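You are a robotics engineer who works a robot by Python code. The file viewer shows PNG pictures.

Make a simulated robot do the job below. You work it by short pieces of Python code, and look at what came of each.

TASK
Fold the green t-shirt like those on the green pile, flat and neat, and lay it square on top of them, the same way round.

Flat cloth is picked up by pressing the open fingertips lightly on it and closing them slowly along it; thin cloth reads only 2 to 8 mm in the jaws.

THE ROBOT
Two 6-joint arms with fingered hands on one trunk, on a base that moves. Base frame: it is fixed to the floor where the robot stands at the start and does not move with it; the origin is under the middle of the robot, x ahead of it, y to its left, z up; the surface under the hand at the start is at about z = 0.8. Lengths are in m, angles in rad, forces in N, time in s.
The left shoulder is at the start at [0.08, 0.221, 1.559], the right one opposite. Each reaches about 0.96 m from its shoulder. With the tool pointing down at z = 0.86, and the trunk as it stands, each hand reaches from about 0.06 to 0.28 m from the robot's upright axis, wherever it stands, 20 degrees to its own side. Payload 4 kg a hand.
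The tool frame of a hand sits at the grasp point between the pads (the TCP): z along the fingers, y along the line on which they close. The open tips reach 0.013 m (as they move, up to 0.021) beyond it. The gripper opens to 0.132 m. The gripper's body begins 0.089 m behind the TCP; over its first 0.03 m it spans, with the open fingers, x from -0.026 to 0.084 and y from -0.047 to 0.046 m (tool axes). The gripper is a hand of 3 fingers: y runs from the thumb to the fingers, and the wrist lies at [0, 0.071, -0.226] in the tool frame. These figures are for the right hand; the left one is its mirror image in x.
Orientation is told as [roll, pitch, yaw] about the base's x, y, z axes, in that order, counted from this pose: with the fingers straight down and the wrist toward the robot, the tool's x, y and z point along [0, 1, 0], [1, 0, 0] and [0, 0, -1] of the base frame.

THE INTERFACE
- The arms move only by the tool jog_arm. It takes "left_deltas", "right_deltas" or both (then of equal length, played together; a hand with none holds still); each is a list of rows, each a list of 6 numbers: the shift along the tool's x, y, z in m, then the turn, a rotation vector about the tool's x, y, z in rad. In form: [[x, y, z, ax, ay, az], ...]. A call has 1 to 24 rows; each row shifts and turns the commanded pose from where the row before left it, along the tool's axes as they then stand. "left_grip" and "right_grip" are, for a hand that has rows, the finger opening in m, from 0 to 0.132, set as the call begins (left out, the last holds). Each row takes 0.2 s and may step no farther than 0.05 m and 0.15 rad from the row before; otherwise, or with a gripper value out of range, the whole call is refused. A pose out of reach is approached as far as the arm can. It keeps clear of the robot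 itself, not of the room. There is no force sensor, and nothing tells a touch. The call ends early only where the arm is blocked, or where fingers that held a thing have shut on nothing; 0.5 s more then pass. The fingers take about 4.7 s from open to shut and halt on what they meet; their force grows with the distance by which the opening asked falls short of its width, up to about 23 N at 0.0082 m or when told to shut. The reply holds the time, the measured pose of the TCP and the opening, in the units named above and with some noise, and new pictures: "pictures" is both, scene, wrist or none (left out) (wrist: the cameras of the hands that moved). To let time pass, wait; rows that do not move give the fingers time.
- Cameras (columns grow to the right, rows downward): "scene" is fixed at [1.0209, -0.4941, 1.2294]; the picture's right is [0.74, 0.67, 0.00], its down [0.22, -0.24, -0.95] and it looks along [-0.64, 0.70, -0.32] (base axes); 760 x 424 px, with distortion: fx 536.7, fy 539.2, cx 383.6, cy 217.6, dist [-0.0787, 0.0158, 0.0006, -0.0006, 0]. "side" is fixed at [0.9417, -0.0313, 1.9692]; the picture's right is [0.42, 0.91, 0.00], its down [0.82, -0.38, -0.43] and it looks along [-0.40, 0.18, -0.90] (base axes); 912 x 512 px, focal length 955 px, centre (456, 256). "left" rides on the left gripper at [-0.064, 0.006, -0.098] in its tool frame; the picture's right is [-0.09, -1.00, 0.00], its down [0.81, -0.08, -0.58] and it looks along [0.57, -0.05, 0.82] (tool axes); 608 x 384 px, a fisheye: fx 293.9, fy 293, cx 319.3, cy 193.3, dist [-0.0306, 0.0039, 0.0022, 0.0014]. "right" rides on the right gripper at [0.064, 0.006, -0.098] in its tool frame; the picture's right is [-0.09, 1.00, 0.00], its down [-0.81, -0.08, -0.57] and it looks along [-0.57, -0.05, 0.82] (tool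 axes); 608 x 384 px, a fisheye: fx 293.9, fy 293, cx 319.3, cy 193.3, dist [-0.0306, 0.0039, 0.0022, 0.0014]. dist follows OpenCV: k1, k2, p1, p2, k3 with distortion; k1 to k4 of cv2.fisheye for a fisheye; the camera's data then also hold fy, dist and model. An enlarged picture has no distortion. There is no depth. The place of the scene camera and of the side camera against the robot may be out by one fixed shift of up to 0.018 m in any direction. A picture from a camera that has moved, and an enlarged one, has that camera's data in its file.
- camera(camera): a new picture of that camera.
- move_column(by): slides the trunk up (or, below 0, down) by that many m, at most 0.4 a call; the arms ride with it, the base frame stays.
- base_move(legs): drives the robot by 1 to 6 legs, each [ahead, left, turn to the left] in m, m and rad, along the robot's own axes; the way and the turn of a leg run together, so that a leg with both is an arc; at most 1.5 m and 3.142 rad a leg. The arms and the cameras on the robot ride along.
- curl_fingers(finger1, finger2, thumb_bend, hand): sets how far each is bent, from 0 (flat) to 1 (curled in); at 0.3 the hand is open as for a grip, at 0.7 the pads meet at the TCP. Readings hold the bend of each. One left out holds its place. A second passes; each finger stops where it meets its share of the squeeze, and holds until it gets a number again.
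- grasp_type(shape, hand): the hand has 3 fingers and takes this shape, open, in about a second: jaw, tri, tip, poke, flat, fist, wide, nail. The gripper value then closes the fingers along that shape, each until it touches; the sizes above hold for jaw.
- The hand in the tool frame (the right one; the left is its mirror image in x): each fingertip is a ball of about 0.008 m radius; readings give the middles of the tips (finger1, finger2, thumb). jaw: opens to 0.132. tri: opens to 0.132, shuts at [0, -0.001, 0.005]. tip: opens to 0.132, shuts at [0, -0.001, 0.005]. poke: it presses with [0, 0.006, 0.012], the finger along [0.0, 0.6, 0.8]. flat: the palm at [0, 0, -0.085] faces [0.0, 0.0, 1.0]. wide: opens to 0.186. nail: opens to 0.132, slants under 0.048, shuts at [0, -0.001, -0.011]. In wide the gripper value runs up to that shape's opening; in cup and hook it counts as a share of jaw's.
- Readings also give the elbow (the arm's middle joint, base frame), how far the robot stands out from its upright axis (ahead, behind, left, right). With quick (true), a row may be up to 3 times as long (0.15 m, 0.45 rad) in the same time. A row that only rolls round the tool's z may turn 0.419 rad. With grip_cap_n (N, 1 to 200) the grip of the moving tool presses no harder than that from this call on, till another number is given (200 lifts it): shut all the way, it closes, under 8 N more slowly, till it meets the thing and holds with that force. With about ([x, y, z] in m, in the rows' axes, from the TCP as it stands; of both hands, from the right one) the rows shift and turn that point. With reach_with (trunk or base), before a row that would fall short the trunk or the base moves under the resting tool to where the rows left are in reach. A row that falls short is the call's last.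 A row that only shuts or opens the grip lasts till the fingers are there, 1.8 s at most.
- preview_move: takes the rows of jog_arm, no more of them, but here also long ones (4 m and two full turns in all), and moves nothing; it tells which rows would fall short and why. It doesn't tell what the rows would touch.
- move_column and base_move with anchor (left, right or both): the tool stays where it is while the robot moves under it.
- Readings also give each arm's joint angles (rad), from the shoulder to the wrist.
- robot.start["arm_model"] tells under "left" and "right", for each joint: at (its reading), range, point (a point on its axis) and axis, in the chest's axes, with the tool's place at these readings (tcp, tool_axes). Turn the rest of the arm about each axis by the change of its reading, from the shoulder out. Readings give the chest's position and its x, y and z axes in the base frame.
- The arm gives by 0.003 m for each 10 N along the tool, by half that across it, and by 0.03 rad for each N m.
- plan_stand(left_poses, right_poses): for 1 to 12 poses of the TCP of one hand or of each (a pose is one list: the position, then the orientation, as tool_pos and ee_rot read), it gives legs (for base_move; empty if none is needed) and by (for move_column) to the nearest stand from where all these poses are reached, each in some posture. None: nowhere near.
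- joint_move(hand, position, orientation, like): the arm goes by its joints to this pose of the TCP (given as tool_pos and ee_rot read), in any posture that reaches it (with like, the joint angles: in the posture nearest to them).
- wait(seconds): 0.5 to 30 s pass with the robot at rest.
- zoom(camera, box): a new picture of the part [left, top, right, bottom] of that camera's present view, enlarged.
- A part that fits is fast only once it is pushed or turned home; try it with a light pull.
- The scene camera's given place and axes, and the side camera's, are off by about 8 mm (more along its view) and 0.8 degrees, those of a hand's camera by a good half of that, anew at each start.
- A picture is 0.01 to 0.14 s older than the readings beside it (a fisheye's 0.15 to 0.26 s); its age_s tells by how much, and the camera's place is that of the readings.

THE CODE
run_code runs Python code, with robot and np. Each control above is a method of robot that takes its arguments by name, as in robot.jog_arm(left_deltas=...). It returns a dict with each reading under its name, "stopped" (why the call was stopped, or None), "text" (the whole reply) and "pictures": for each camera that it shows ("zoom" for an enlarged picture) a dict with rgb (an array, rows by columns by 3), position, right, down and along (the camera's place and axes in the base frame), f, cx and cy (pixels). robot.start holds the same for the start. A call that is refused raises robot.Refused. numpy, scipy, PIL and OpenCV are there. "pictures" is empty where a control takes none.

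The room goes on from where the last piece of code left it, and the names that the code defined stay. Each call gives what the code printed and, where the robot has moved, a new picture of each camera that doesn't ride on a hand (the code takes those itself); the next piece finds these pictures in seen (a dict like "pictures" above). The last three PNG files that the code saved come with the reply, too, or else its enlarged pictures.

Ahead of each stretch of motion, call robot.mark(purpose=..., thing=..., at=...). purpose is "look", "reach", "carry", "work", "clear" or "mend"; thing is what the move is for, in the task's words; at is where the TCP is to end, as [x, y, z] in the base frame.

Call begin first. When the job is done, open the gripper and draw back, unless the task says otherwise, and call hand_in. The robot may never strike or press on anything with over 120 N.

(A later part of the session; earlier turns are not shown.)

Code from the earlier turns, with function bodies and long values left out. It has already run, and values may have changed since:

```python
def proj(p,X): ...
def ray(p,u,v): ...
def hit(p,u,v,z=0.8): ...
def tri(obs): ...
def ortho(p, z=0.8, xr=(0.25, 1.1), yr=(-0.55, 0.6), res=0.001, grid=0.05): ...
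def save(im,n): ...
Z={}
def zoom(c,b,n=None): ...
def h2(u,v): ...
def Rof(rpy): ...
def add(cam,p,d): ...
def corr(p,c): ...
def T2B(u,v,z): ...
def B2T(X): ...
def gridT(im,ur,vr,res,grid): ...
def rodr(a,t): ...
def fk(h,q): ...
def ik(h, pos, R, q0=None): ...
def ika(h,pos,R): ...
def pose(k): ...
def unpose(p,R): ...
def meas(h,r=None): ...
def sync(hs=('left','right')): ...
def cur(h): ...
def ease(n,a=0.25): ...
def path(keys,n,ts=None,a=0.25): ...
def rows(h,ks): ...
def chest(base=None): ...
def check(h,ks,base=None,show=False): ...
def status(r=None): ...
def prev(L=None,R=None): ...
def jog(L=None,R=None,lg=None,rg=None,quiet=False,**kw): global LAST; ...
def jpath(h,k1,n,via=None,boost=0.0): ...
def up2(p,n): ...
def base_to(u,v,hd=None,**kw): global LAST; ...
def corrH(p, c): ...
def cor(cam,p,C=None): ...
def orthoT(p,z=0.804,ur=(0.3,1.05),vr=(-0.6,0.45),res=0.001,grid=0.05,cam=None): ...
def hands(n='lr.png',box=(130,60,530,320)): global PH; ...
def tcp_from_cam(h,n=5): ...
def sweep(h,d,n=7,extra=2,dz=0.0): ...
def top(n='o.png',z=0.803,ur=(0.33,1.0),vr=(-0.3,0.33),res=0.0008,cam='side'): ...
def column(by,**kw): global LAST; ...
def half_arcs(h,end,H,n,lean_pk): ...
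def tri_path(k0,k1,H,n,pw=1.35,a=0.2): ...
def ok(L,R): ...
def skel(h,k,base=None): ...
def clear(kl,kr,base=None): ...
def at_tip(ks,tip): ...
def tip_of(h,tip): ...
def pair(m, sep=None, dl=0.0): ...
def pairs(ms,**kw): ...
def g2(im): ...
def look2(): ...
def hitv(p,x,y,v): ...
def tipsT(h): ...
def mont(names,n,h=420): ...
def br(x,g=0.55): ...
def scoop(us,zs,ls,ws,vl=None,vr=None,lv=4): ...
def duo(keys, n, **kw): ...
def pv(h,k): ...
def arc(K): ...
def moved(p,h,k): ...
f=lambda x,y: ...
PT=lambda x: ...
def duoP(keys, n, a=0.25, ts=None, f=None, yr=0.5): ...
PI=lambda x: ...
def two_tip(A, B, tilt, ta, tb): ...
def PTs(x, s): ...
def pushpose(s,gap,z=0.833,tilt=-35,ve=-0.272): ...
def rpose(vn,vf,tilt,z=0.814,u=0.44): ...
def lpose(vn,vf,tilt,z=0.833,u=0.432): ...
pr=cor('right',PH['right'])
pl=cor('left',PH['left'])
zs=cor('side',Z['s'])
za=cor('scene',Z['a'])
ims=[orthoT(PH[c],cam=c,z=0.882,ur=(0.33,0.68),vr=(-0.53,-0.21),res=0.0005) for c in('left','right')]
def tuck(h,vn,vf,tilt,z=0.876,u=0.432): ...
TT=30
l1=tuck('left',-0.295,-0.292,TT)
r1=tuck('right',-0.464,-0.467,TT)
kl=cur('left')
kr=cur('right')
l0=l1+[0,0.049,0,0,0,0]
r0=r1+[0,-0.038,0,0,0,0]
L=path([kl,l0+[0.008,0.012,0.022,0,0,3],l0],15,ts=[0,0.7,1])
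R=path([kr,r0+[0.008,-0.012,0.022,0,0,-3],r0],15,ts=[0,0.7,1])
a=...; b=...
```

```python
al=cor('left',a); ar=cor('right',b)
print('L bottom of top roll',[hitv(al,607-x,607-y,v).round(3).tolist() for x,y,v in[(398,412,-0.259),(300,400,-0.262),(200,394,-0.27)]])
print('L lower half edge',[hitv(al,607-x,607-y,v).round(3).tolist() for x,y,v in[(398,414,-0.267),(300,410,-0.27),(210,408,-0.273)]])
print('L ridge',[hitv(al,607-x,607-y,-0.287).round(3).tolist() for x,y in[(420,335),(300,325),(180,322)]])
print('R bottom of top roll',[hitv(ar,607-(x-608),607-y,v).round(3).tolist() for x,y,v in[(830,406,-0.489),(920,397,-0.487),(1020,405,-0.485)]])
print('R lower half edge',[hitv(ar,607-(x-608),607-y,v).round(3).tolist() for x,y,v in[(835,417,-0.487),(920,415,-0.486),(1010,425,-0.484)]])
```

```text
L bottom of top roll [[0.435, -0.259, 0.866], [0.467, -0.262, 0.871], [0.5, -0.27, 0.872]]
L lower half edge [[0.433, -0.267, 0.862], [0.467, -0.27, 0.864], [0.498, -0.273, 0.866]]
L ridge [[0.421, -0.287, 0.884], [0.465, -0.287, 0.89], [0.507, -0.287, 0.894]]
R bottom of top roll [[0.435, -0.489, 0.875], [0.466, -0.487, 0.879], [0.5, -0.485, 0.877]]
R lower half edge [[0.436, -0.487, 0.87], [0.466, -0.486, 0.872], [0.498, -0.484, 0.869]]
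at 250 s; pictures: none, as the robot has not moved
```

```python
L=path([l0,l1+[0.002,0,-0.0005,0,0,0]],9); R=path([r0,r1+[0.001,0,0,0,0,0]],9)
if ok(L,R):
    jog(L,R); print(tipsT('left'),tipsT('right')); hands(box=(30,0,580,384)); c=zoom('scene',[130,290,450,424],'a'); c=zoom('side',[30,340,335,512],'s')
```

```text
left_deltas 9 step 0.0066 0.0 min margin 0.89
right_deltas 9 step 0.0051 0.0 min margin 0.47
every row is in reach
t 252.3 stopped None base [ 0.067 -0.097] -19.8 cz 1.5746
  left [ 0.4666 -0.2775  0.877 ] [172.4   1.3 -30. ] err mm [-1.7  0.5  0.1] w 0.0499 tips [[0.0336, 0.0047], [0.0336, 0.0054], [-0.0338, 0.004]] q [-0.585, -0.166, 0.0, 1.454, -0.593, -0.464, -1.733]
  right [ 0.466  -0.4814  0.8778] [-172.5    1.5   29.8] err mm [-1.2 -0.5  0.4] w 0.0511 tips [[0.033, 0.0052], [0.0325, 0.0045], [-0.0337, 0.0033]] q [0.339, 0.185, 0.0, 1.061, 0.988, -1.157, 2.128]
[[ 0.4352 -0.2656  0.8639]
 [ 0.4319 -0.2859  0.8748]
 [ 0.5003 -0.2826  0.8761]] [[ 0.4353 -0.4931  0.8644]
 [ 0.4323 -0.473   0.8767]
 [ 0.4995 -0.4764  0.8777]]
at 252 s; pictures: scene, side, lr.png, z_a.png, z_s.png
```

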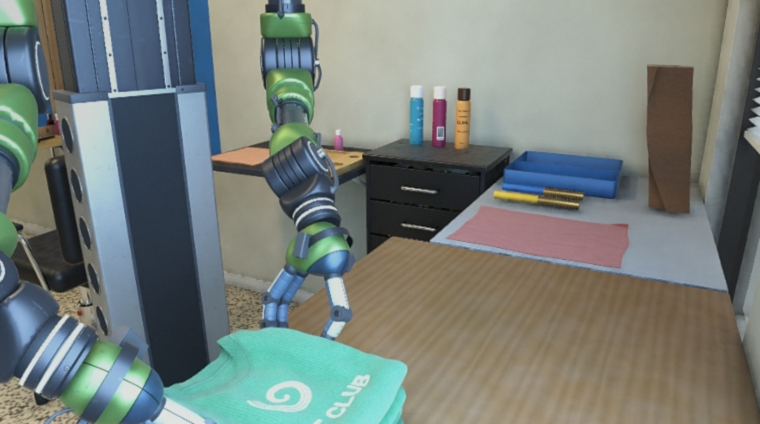

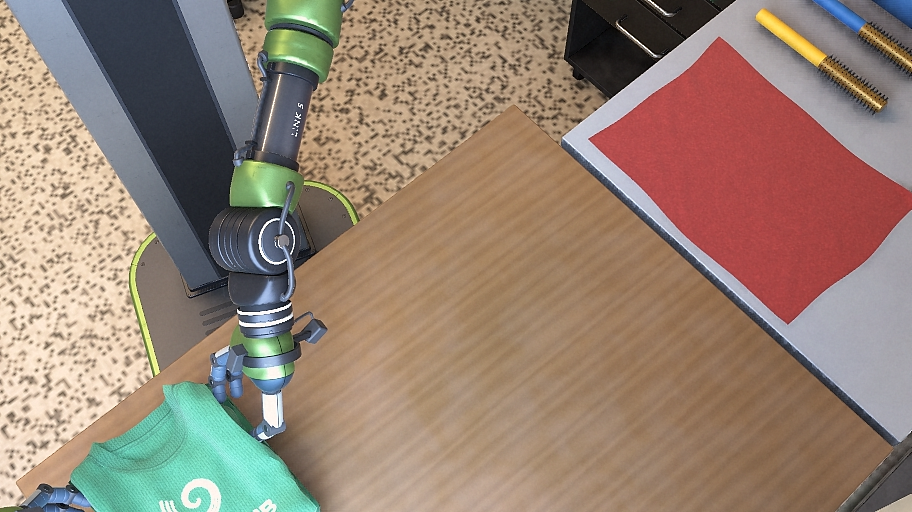

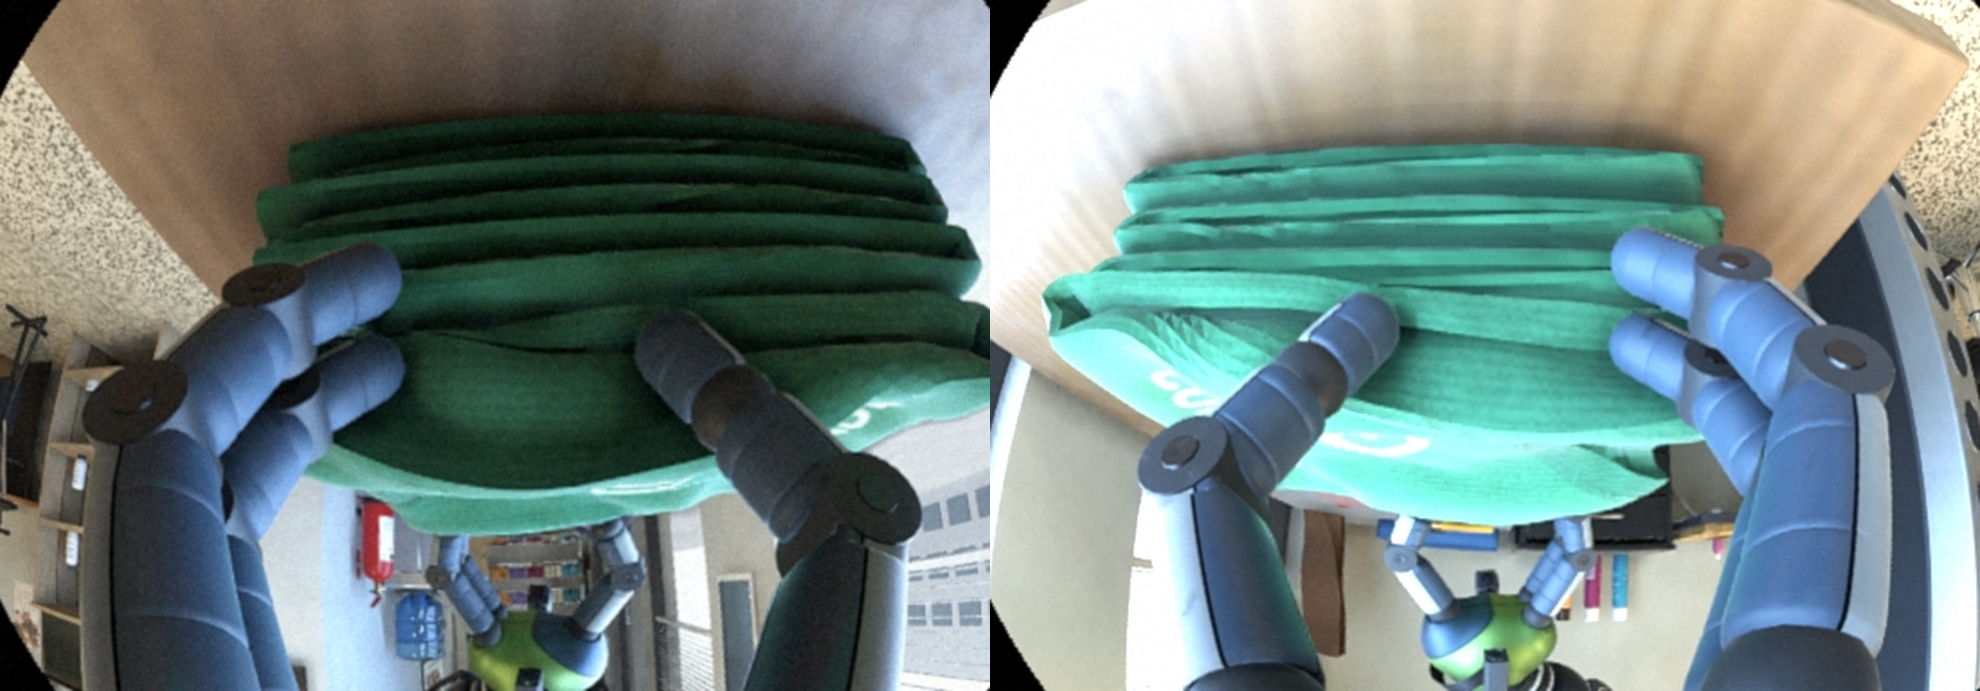

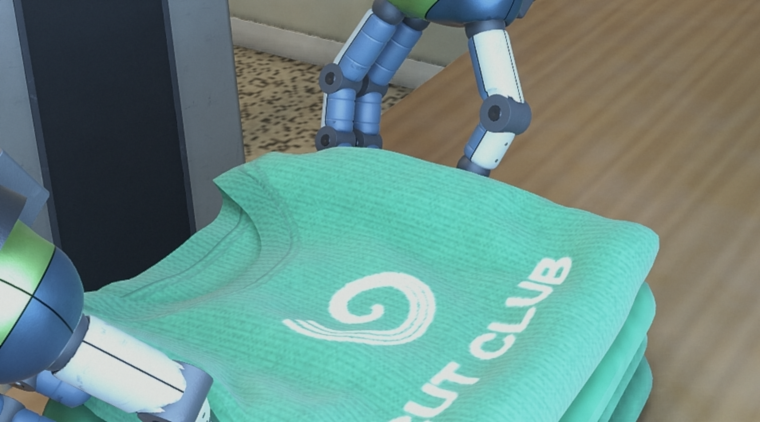

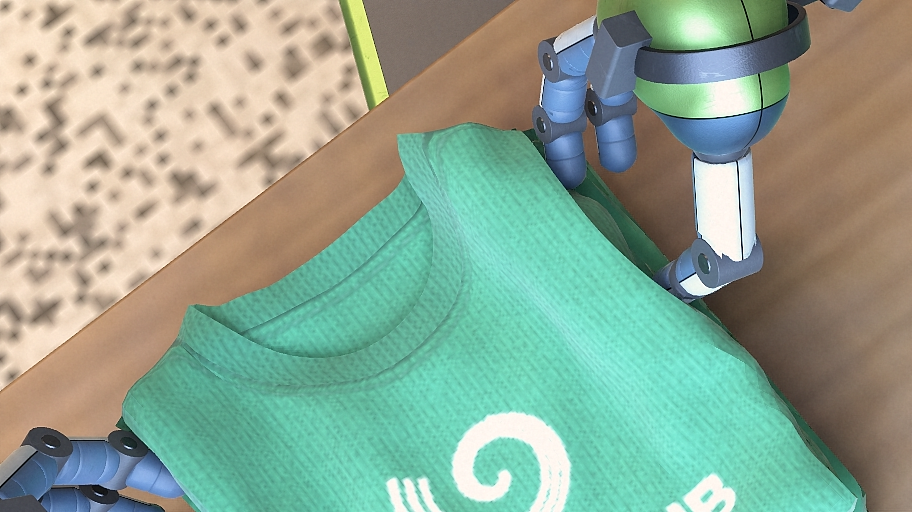

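```python
kl=cur('left'); kr=cur('right'); kl[3]=kl[3]%360-360; kr[3]%=360
L=path([kl,kl+[0,0.04,0.001,0,0,0],[0.48,-0.215,0.905,-184,0,-22],[0.495,-0.21,0.96,-180,0,-12]],12,ts=[0,0.42,0.72,1])
R=path([kr,kr+[0,-0.032,0.001,0,0,0],[0.48,-0.53,0.905,184,1,22],[0.50,-0.53,0.96,181,2,12]],12,ts=[0,0.42,0.72,1])
if ok(L,R):
    robot.mark(purpose='clear',thing='green pile with the folded green t-shirt',at=[float(x) for x in T2B(*L[-1,:3])])
    jog(L,R,lg=0.10,rg=0.10); hands(box=(30,0,580,384)); c=zoom('scene',[130,290,450,424],'a'); c=zoom('side',[30,340,335,512],'s')
```

```text
left_deltas 12 step 0.0202 0.07 min margin 0.77
right_deltas 12 step 0.0206 0.068 min margin 0.5
every row is in reach
t 255.4 stopped None base [ 0.067 -0.097] -19.8 cz 1.5746
  left [ 0.4928 -0.2097  0.9599] [-180.    -0.1  -12. ] err mm [-2.2  0.3 -0.1] w 0.1001 tips [[0.0581, 0.0051], [0.0579, 0.0049], [-0.0583, 0.0047]] q [-0.52, -0.173, 0.0, 1.803, -0.461, -1.056, -2.089]
  right [ 0.4984 -0.5297  0.9607] [-179.     2.    11.8] err mm [-1.6  0.3  0.7] w 0.1001 tips [[0.058, 0.0046], [0.058, 0.0045], [-0.0588, 0.0044]] q [0.251, 0.124, 0.0, 1.478, 0.609, -1.121, 2.461]
at 255 s; pictures: scene, side, lr.png, z_a.png, z_s.png
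```

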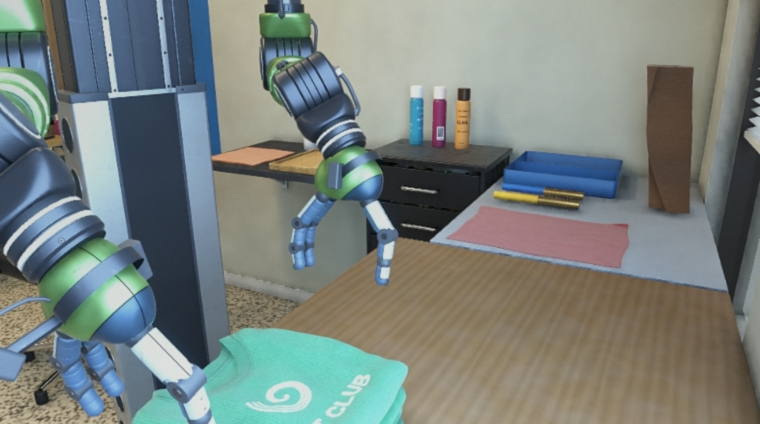

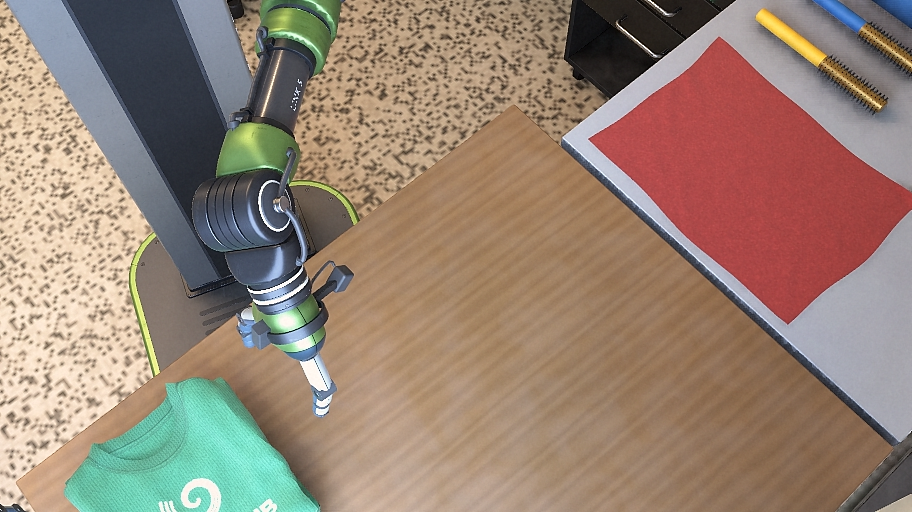

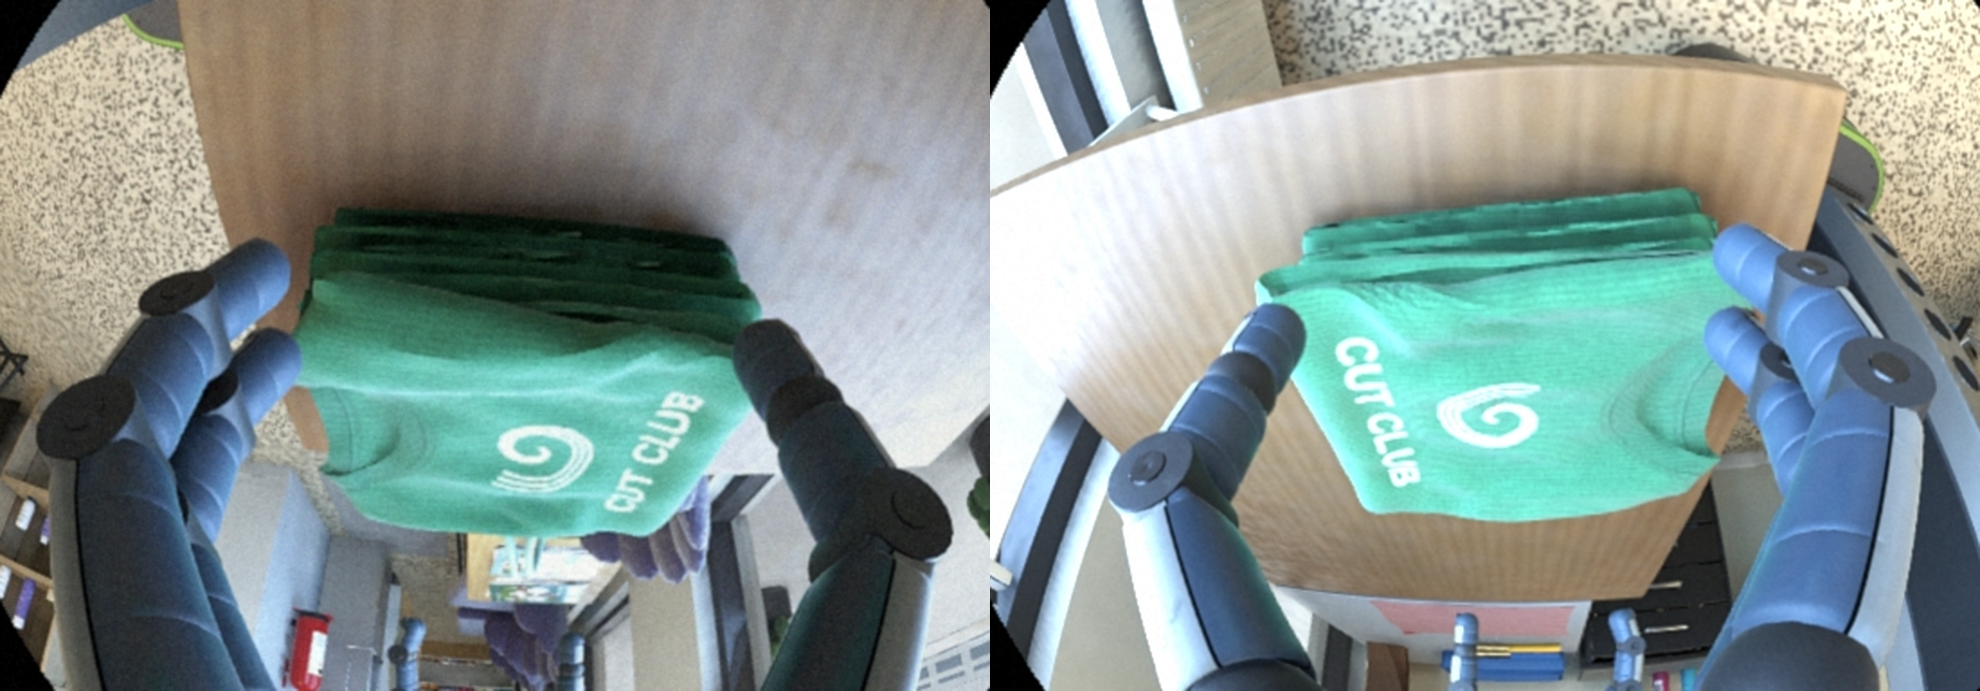

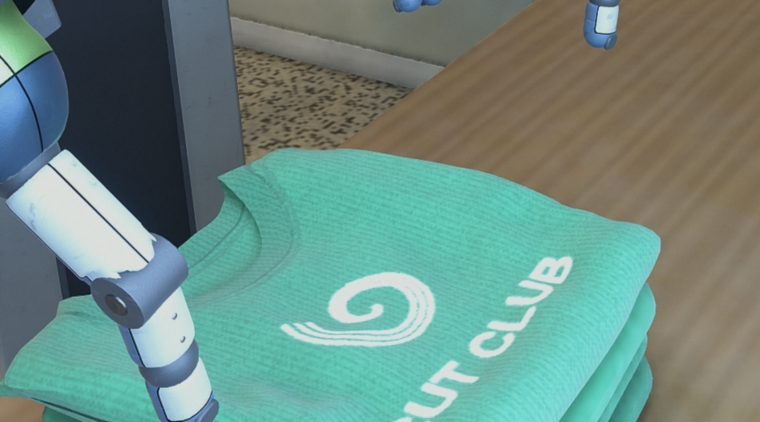

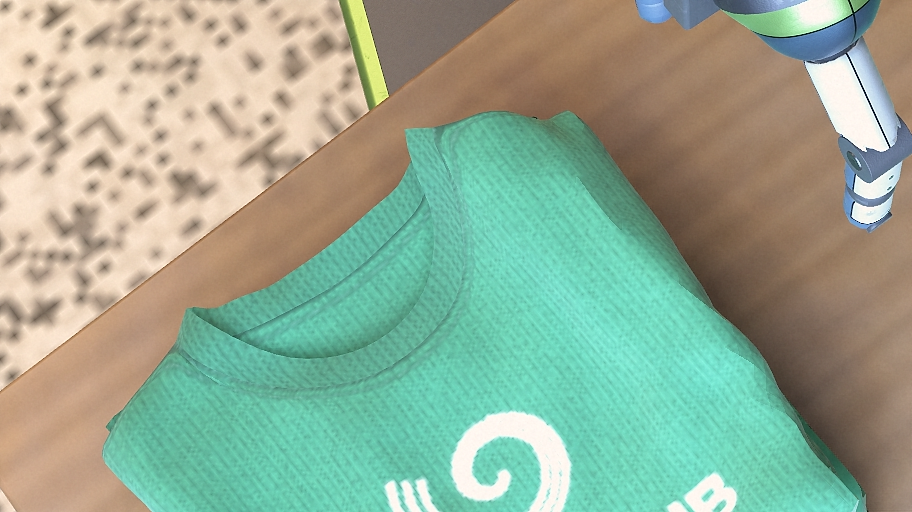

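```python
pr=cor('right',PH['right']); pl=cor('left',PH['left']); zs=cor('side',Z['s']); za=cor('scene',Z['a'])
for nm,xy,z in [('shL',(572,112),0.872),('edgeL1',(660,222),0.874),('edgeL2',(715,308),0.875),('edgeL3',(765,365),0.885),('foldL',(866,497),0.875),('tipL',(406,128),0.885),('tipR',(188,307),0.878),('shR',(104,455),0.88),('hemR',(106,425),0.867),('edgeR',(143,505),0.878)]:
    print(nm,B2T(hit(zs,*xy,z)).round(3))
for vv in(-0.285,-0.305):
    print(vv,'R cam',[hitv(pr,*f(x-990,y),vv).round(3)[[0,2]].tolist() for x,y in[(1400,514),(1450,514),(1500,521),(1550,520),(1600,514),(1650,502),(1680,492)]])
    print(vv,'scene',[hitv(za,x,y,vv).round(3)[[0,2]].tolist() for x,y in[(285,150),(330,150),(380,153),(440,163),(500,177),(560,205),(620,221)]])
a=zoom('left',[170,100,490,330]); b=zoom('right',[150,85,470,320]); save(np.hstack([br(a['rgb'],0.6)[::-1,::-1],g2(b['rgb'])[::-1,::-1]]),'a.png')
ims=[orthoT(PH[c],cam=c,z=0.882,ur=(0.33,0.68),vr=(-0.53,-0.21),res=0.0005) for c in('left','right')]
ims.append(orthoT(robot.camera(camera='side')['pictures']['side'],cam='side',z=0.88,ur=(0.33,0.68),vr=(-0.53,-0.21),res=0.0005))
save(np.hstack(ims),'o.png')
```

```text
shL [ 0.413 -0.271  0.872]
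edgeL1 [ 0.475 -0.272  0.874]
edgeL2 [ 0.519 -0.276  0.875]
edgeL3 [ 0.553 -0.276  0.885]
foldL [ 0.617 -0.277  0.875]
tipL [ 0.379 -0.326  0.885]
tipR [ 0.38  -0.432  0.878]
shR [ 0.409 -0.488  0.88 ]
hemR [ 0.393 -0.483  0.867]
edgeR [ 0.434 -0.487  0.878]
-0.285 R cam [[0.593, 0.896], [0.558, 0.895], [0.523, 0.9], [0.489, 0.9], [0.455, 0.897], [0.42, 0.89], [0.398, 0.884]]
-0.285 scene [[0.391, 0.882], [0.423, 0.891], [0.457, 0.897], [0.496, 0.901], [0.532, 0.902], [0.567, 0.895], [0.6, 0.896]]
-0.305 R cam [[0.587, 0.905], [0.553, 0.904], [0.521, 0.909], [0.489, 0.909], [0.458, 0.906], [0.424, 0.9], [0.403, 0.894]]
-0.305 scene [[0.409, 0.898], [0.44, 0.905], [0.472, 0.912], [0.509, 0.915], [0.544, 0.917], [0.577, 0.91], [0.609, 0.91]]
at 255 s; pictures: a.png, o.png
```

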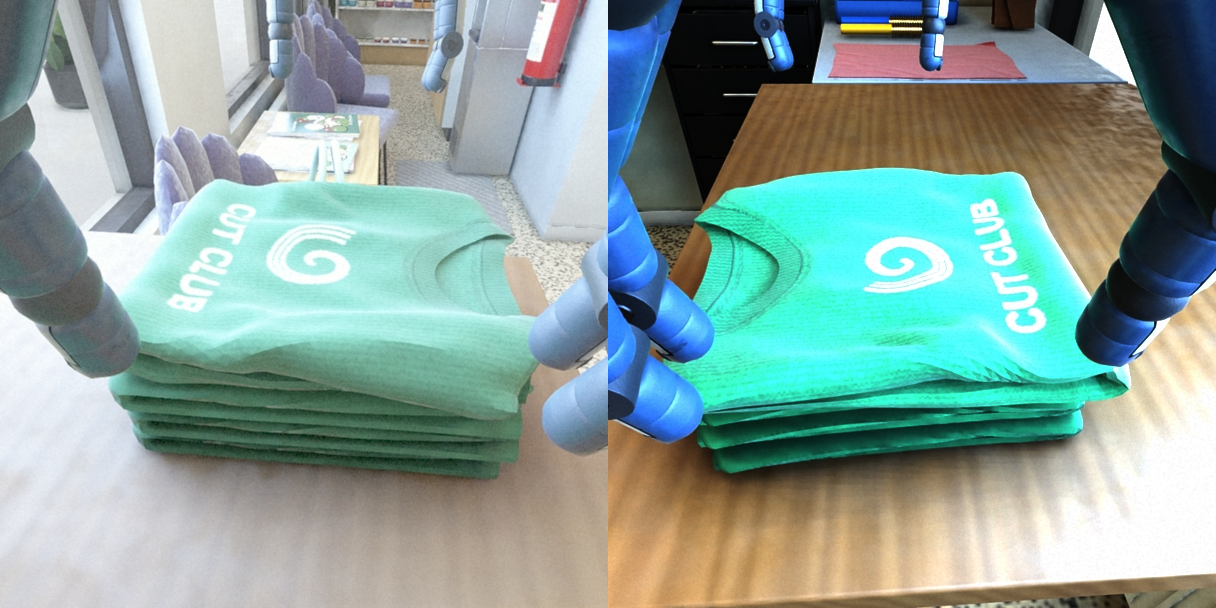

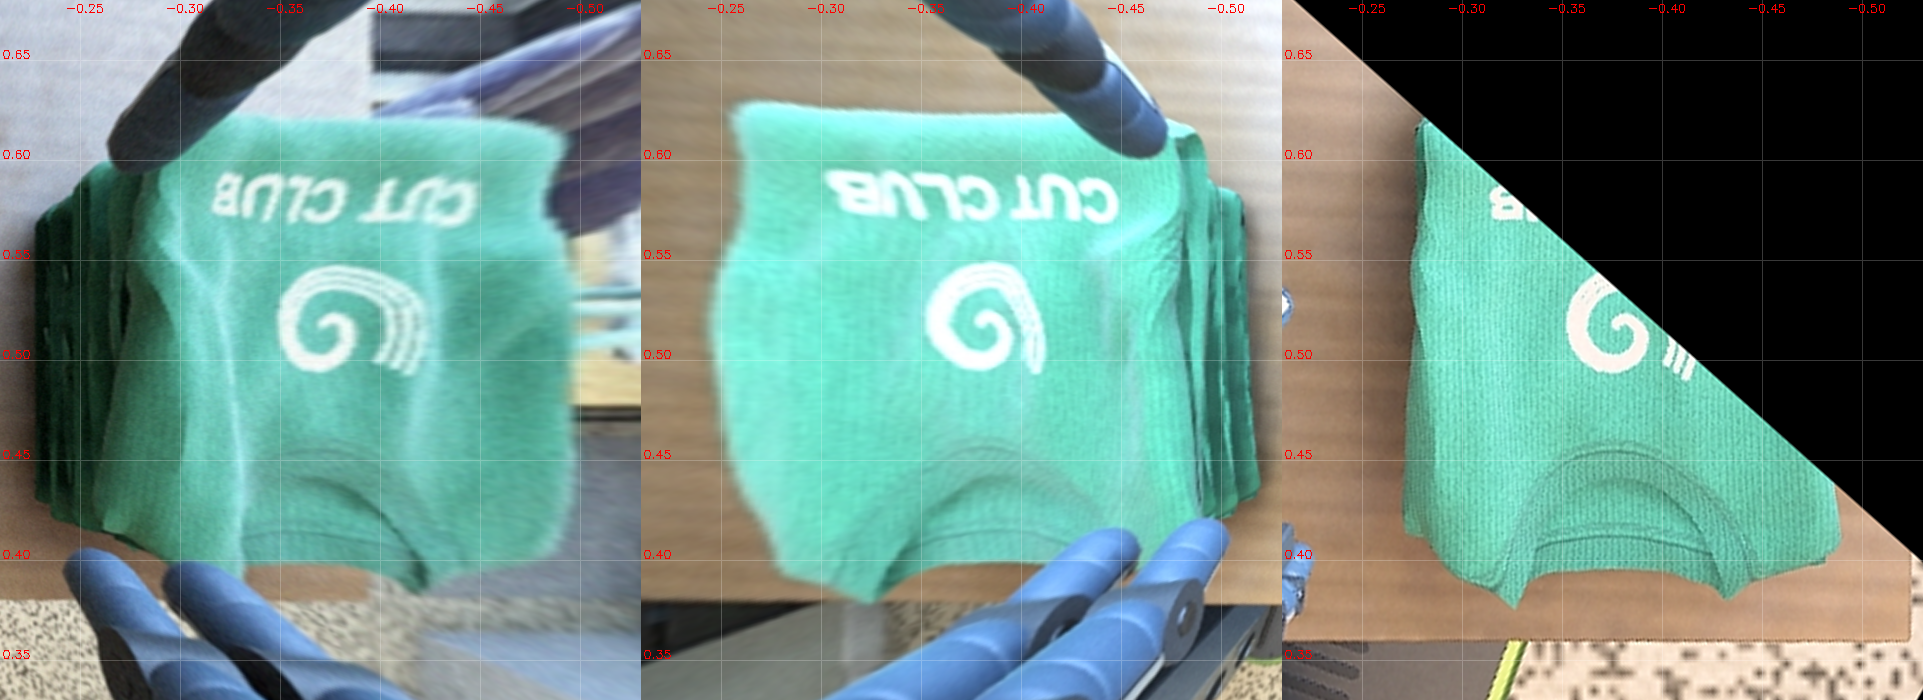

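```python
kl=cur('left'); kl[3]=kl[3]%360-360
kp=two_tip([0.432,-0.304,0.8815],[0.53,-0.298,0.8825],-3,[0,0.049,0.005],[0,-0.049,0.004]); kp[3]=kp[3]%360-360; print(kp.round(3))
L=path([kl,kp+[0.004,0.012,0.055,0,0,-3],kp+[0,-0.003,0.025,0,0,0],kp],10,ts=[0,0.42,0.68,1])
if ok(L,None):
    robot.mark(purpose='work',thing='pat the folded green t-shirt flat',at=[float(x) for x in T2B(*kp[:3])])
    jog(L,None,lg=0.082); print(tipsT('left')); hands(box=(30,0,580,384)); c=zoom('scene',[130,290,450,424],'a'); c=zoom('side',[30,340,335,512],'s')
```

```text
[   0.481   -0.301    0.886 -176.522    0.182   -2.994]
left_deltas 10 step 0.025 0.036 min margin 0.79
every row is in reach
t 257.9 stopped None base [ 0.067 -0.097] -19.8 cz 1.5746
  left [ 0.4791 -0.3009  0.8871] [-176.4    0.2   -3.3] err mm [-1.8 -0.1  0.6] w 0.0818 tips [[0.0482, 0.0049], [0.0487, 0.005], [-0.0505, 0.0038]] q [-0.75, 0.129, 0.0, 1.274, -0.684, -1.136, -1.747]
  right [ 0.4982 -0.5301  0.9604] [-178.9    1.9   11.8] err mm [-1.8 -0.1  0.4] w 0.1001 tips [[0.058, 0.0046], [0.058, 0.0045], [-0.0588, 0.0044]] q [0.251, 0.124, 0.0, 1.478, 0.611, -1.121, 2.461]
[[ 0.4302 -0.2919  0.8816]
 [ 0.4313 -0.3169  0.8828]
 [ 0.5295 -0.2981  0.8833]]
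at 258 s; pictures: scene, side, lr.png, z_a.png, z_s.png
```

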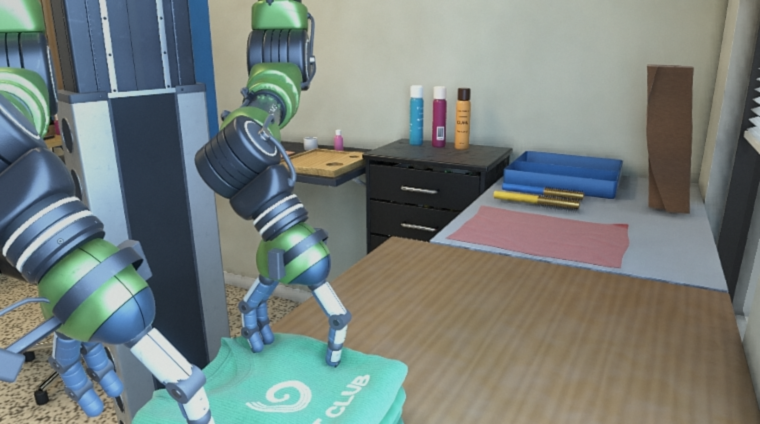

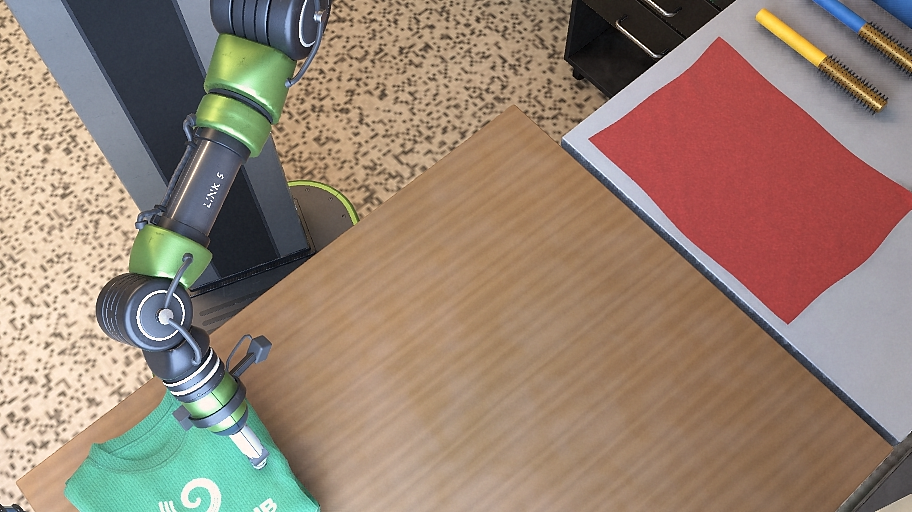

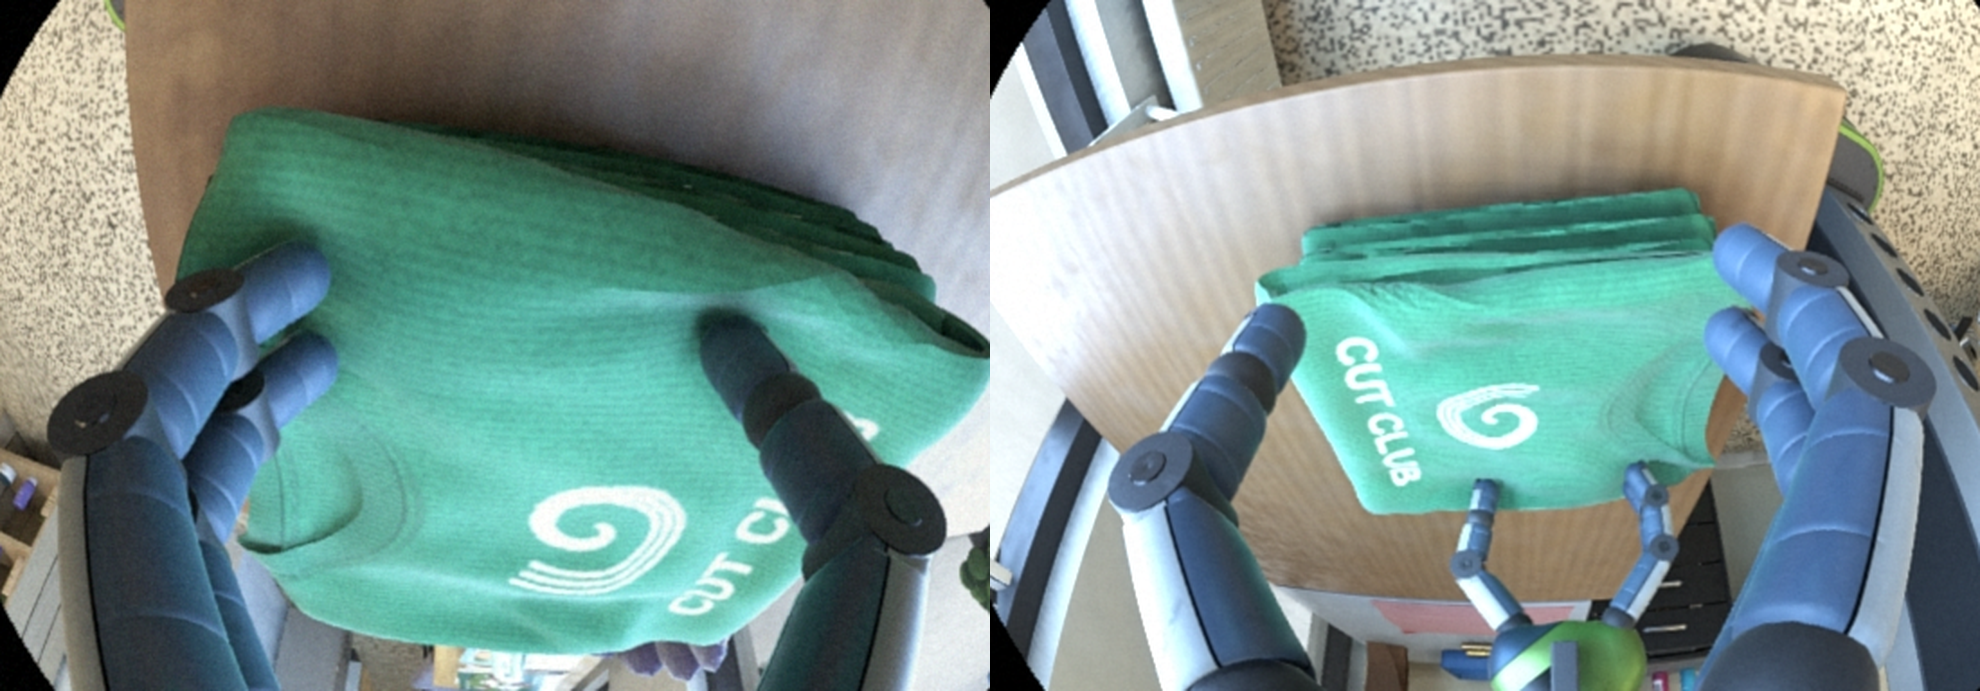

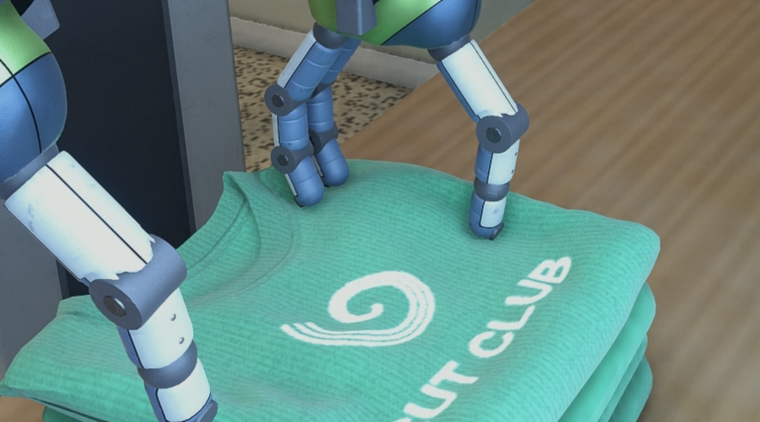

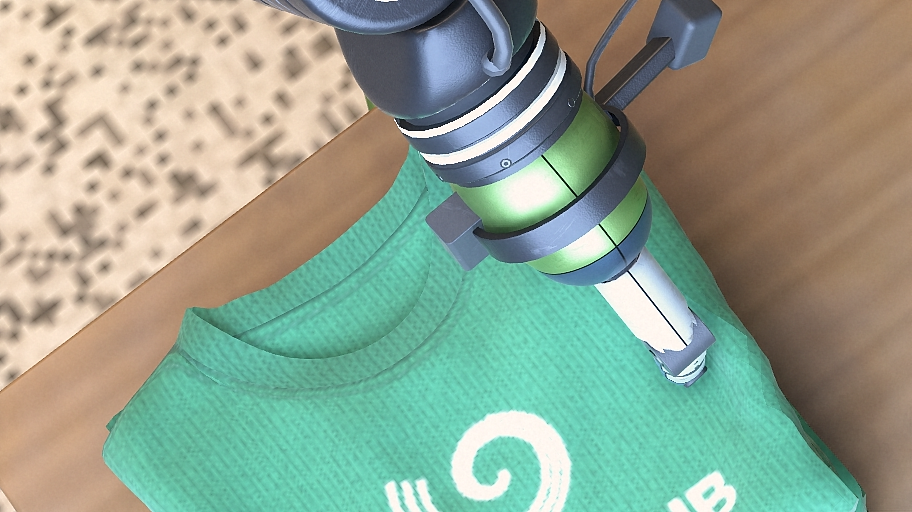

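```python
pl=cor('left',PH['left'])
print('pressed edge',[B2T(hit(pl,*f(x,y),0.875)).round(3).tolist() for x,y in[(250,110),(400,127),(550,168),(700,212)]])
kl=cur('left'); kl[3]=kl[3]%360-360
L=path([kl,kl+[0,0.001,0.03,0,0,0],[0.485,-0.255,0.955,-179,0,-8],[0.49,-0.205,0.975,-180,0,-12]],9,ts=[0,0.32,0.68,1])
if ok(L,None):
    robot.mark(purpose='clear',thing='green pile with the folded green t-shirt',at=[float(x) for x in T2B(*L[-1,:3])])
    jog(L,None,lg=0.10); hands(box=(30,0,580,384)); c=zoom('scene',[130,290,450,424],'a'); c=zoom('side',[30,340,335,512],'s')
```

```text
pressed edge [[0.42, -0.258, 0.875], [0.452, -0.261, 0.875], [0.482, -0.266, 0.875], [0.514, -0.269, 0.875]]
left_deltas 9 step 0.0252 0.045 min margin 0.7
every row is in reach
t 260.3 stopped None base [ 0.067 -0.097] -19.8 cz 1.5746
  left [ 0.4882 -0.205   0.9753] [179.8  -0.  -12.3] err mm [-1.8  0.   0.3] w 0.0994 tips [[0.0584, 0.0043], [0.0585, 0.0049], [-0.0588, 0.004]] q [-0.52, -0.194, 0.0, 1.866, -0.447, -1.089, -2.11]
  right [ 0.4983 -0.5295  0.9608] [-178.9    1.9   11.8] err mm [-1.7  0.5  0.8] w 0.1001 tips [[0.058, 0.0046], [0.058, 0.0045], [-0.0588, 0.0044]] q [0.251, 0.124, 0.0, 1.477, 0.611, -1.121, 2.461]
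at 260 s; pictures: scene, side, lr.png, z_a.png, z_s.png
```

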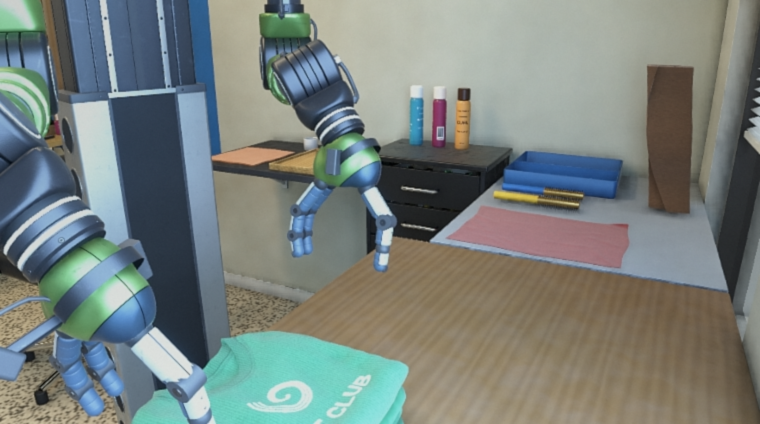

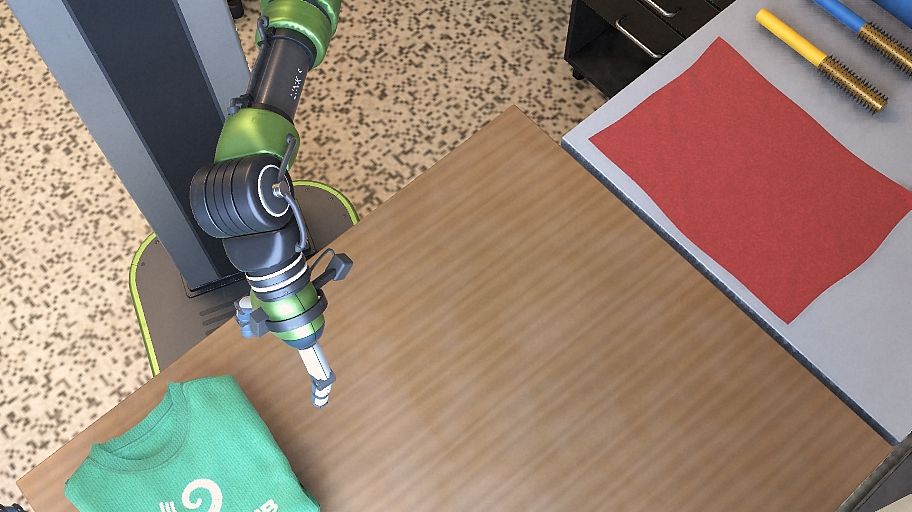

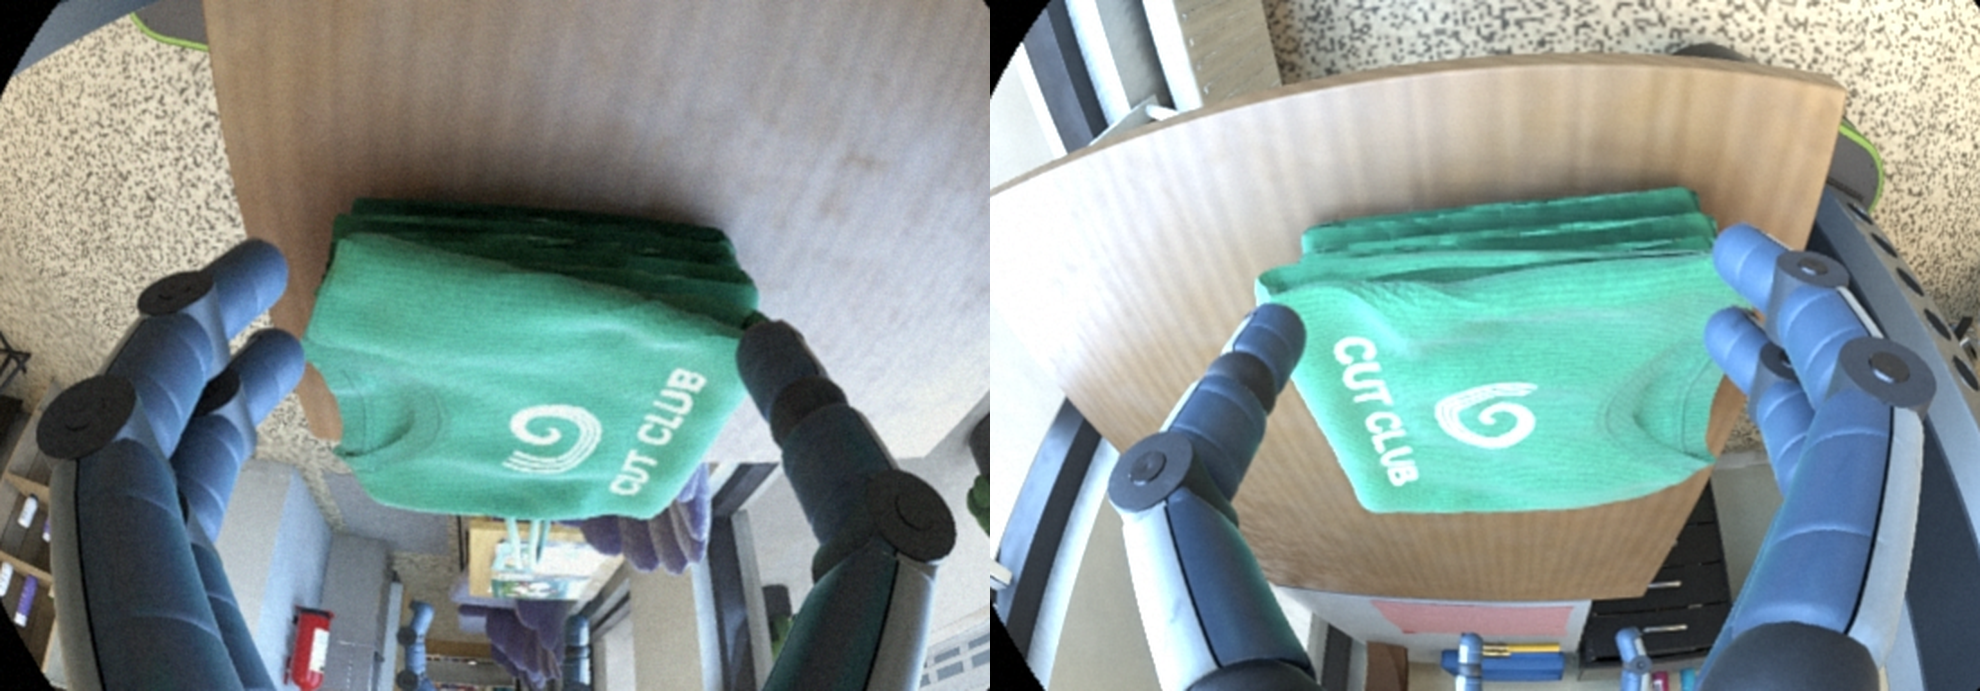

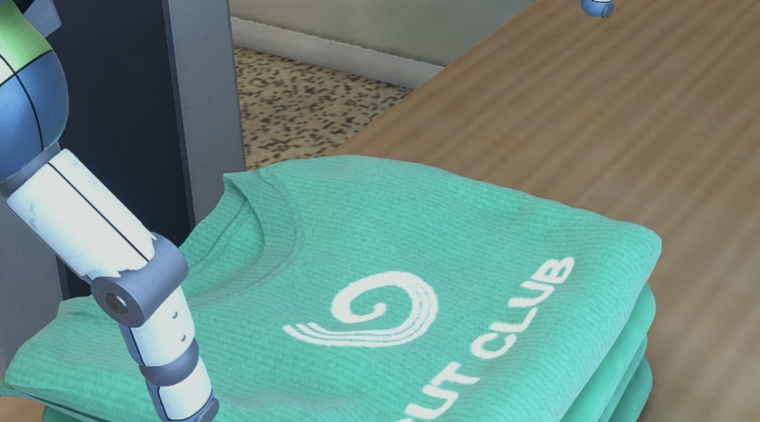

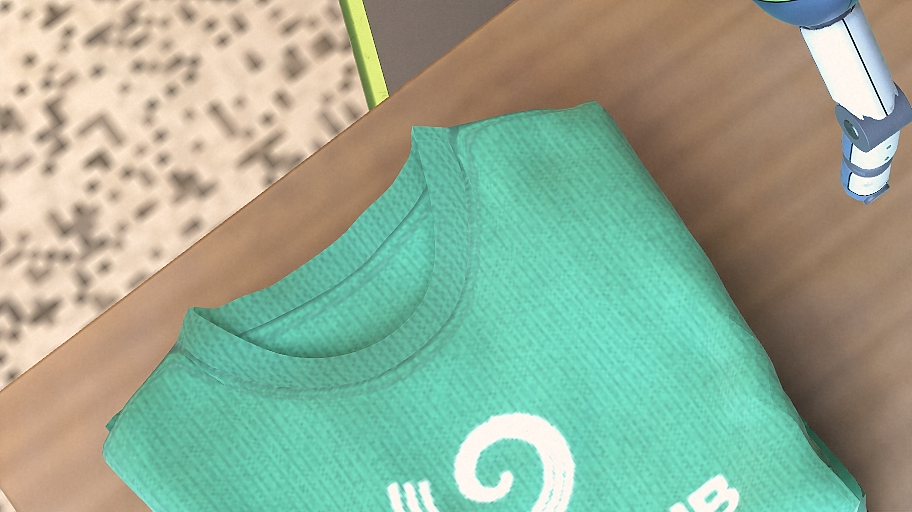

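```python
pr=cor('right',PH['right']); pl=cor('left',PH['left']); zs=cor('side',Z['s']); za=cor('scene',Z['a'])
for nm,xy,z in [('shL',(597,102),0.872),('edgeL1',(660,195),0.874),('edgeL2',(725,292),0.877),('edgeL3',(772,365),0.885),('foldL',(866,497),0.875),('tipL',(413,126),0.88),('tipR',(188,307),0.878),('shR',(104,455),0.88),('hemR',(106,425),0.867),('edgeR',(143,505),0.878)]:
    print(nm,B2T(hit(zs,*xy,z)).round(3))
X,e=tri([(zs,597,102),(pl,*f(343,236))]); print('shL tri',B2T(X).round(3),e)
print('R cam',[hitv(pr,*f(x-990,y),-0.285).round(3)[[0,2]].tolist() for x,y in[(1400,513),(1450,511),(1500,512),(1550,511),(1600,506),(1650,496)]])
print('scene',[hitv(za,x,y,-0.285).round(3)[[0,2]].tolist() for x,y in[(330,156),(380,157),(440,169),(500,186),(560,205),(620,221)]])
print('L cam',[hitv(pl,*f(x,y),-0.465).round(3)[[0,2]].tolist() for x,y in[(390,506),(440,514),(500,517),(560,520),(620,517)]])
for nm,p1_,z in [('bot far',(1305,232),0.812),('bot near',(1692,189),0.812),('mid near',(1714,217),0.832)]:
    print(nm,B2T(hit(pr,*f(p1_[0]-990,p1_[1]),z)).round(3))
a=zoom('left',[170,100,490,330]); b=zoom('right',[150,85,470,320]); save(np.hstack([br(a['rgb'],0.6)[::-1,::-1],g2(b['rgb'])[::-1,::-1]]),'a.png')
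s0=robot.start['pictures']['scene']['rgb']; s1=robot.camera(camera='scene')['pictures']['scene']['rgb']; save(np.hstack([s0,s1]),'b.png')
```

```text
shL [ 0.416 -0.261  0.872]
edgeL1 [ 0.466 -0.265  0.874]
edgeL2 [ 0.517 -0.27   0.877]
edgeL3 [ 0.555 -0.274  0.885]
foldL [ 0.617 -0.277  0.875]
tipL [ 0.378 -0.323  0.88 ]
tipR [ 0.38  -0.432  0.878]
shR [ 0.409 -0.488  0.88 ]
hemR [ 0.393 -0.483  0.867]
edgeR [ 0.434 -0.487  0.878]
shL tri [ 0.413 -0.26   0.863] [array([0.9, 1.1]), array([-0.7,  0.1])]
R cam [[0.593, 0.895], [0.558, 0.893], [0.523, 0.893], [0.489, 0.893], [0.455, 0.891], [0.42, 0.886]]
scene [[0.423, 0.887], [0.457, 0.895], [0.495, 0.897], [0.532, 0.897], [0.567, 0.895], [0.6, 0.896]]
L cam [[0.418, 0.895], [0.454, 0.897], [0.496, 0.896], [0.538, 0.897], [0.582, 0.893]]
bot far [ 0.621 -0.464  0.812]
bot near [ 0.41  -0.478  0.812]
mid near [ 0.402 -0.474  0.832]
at 260 s; pictures: a.png, b.png
```

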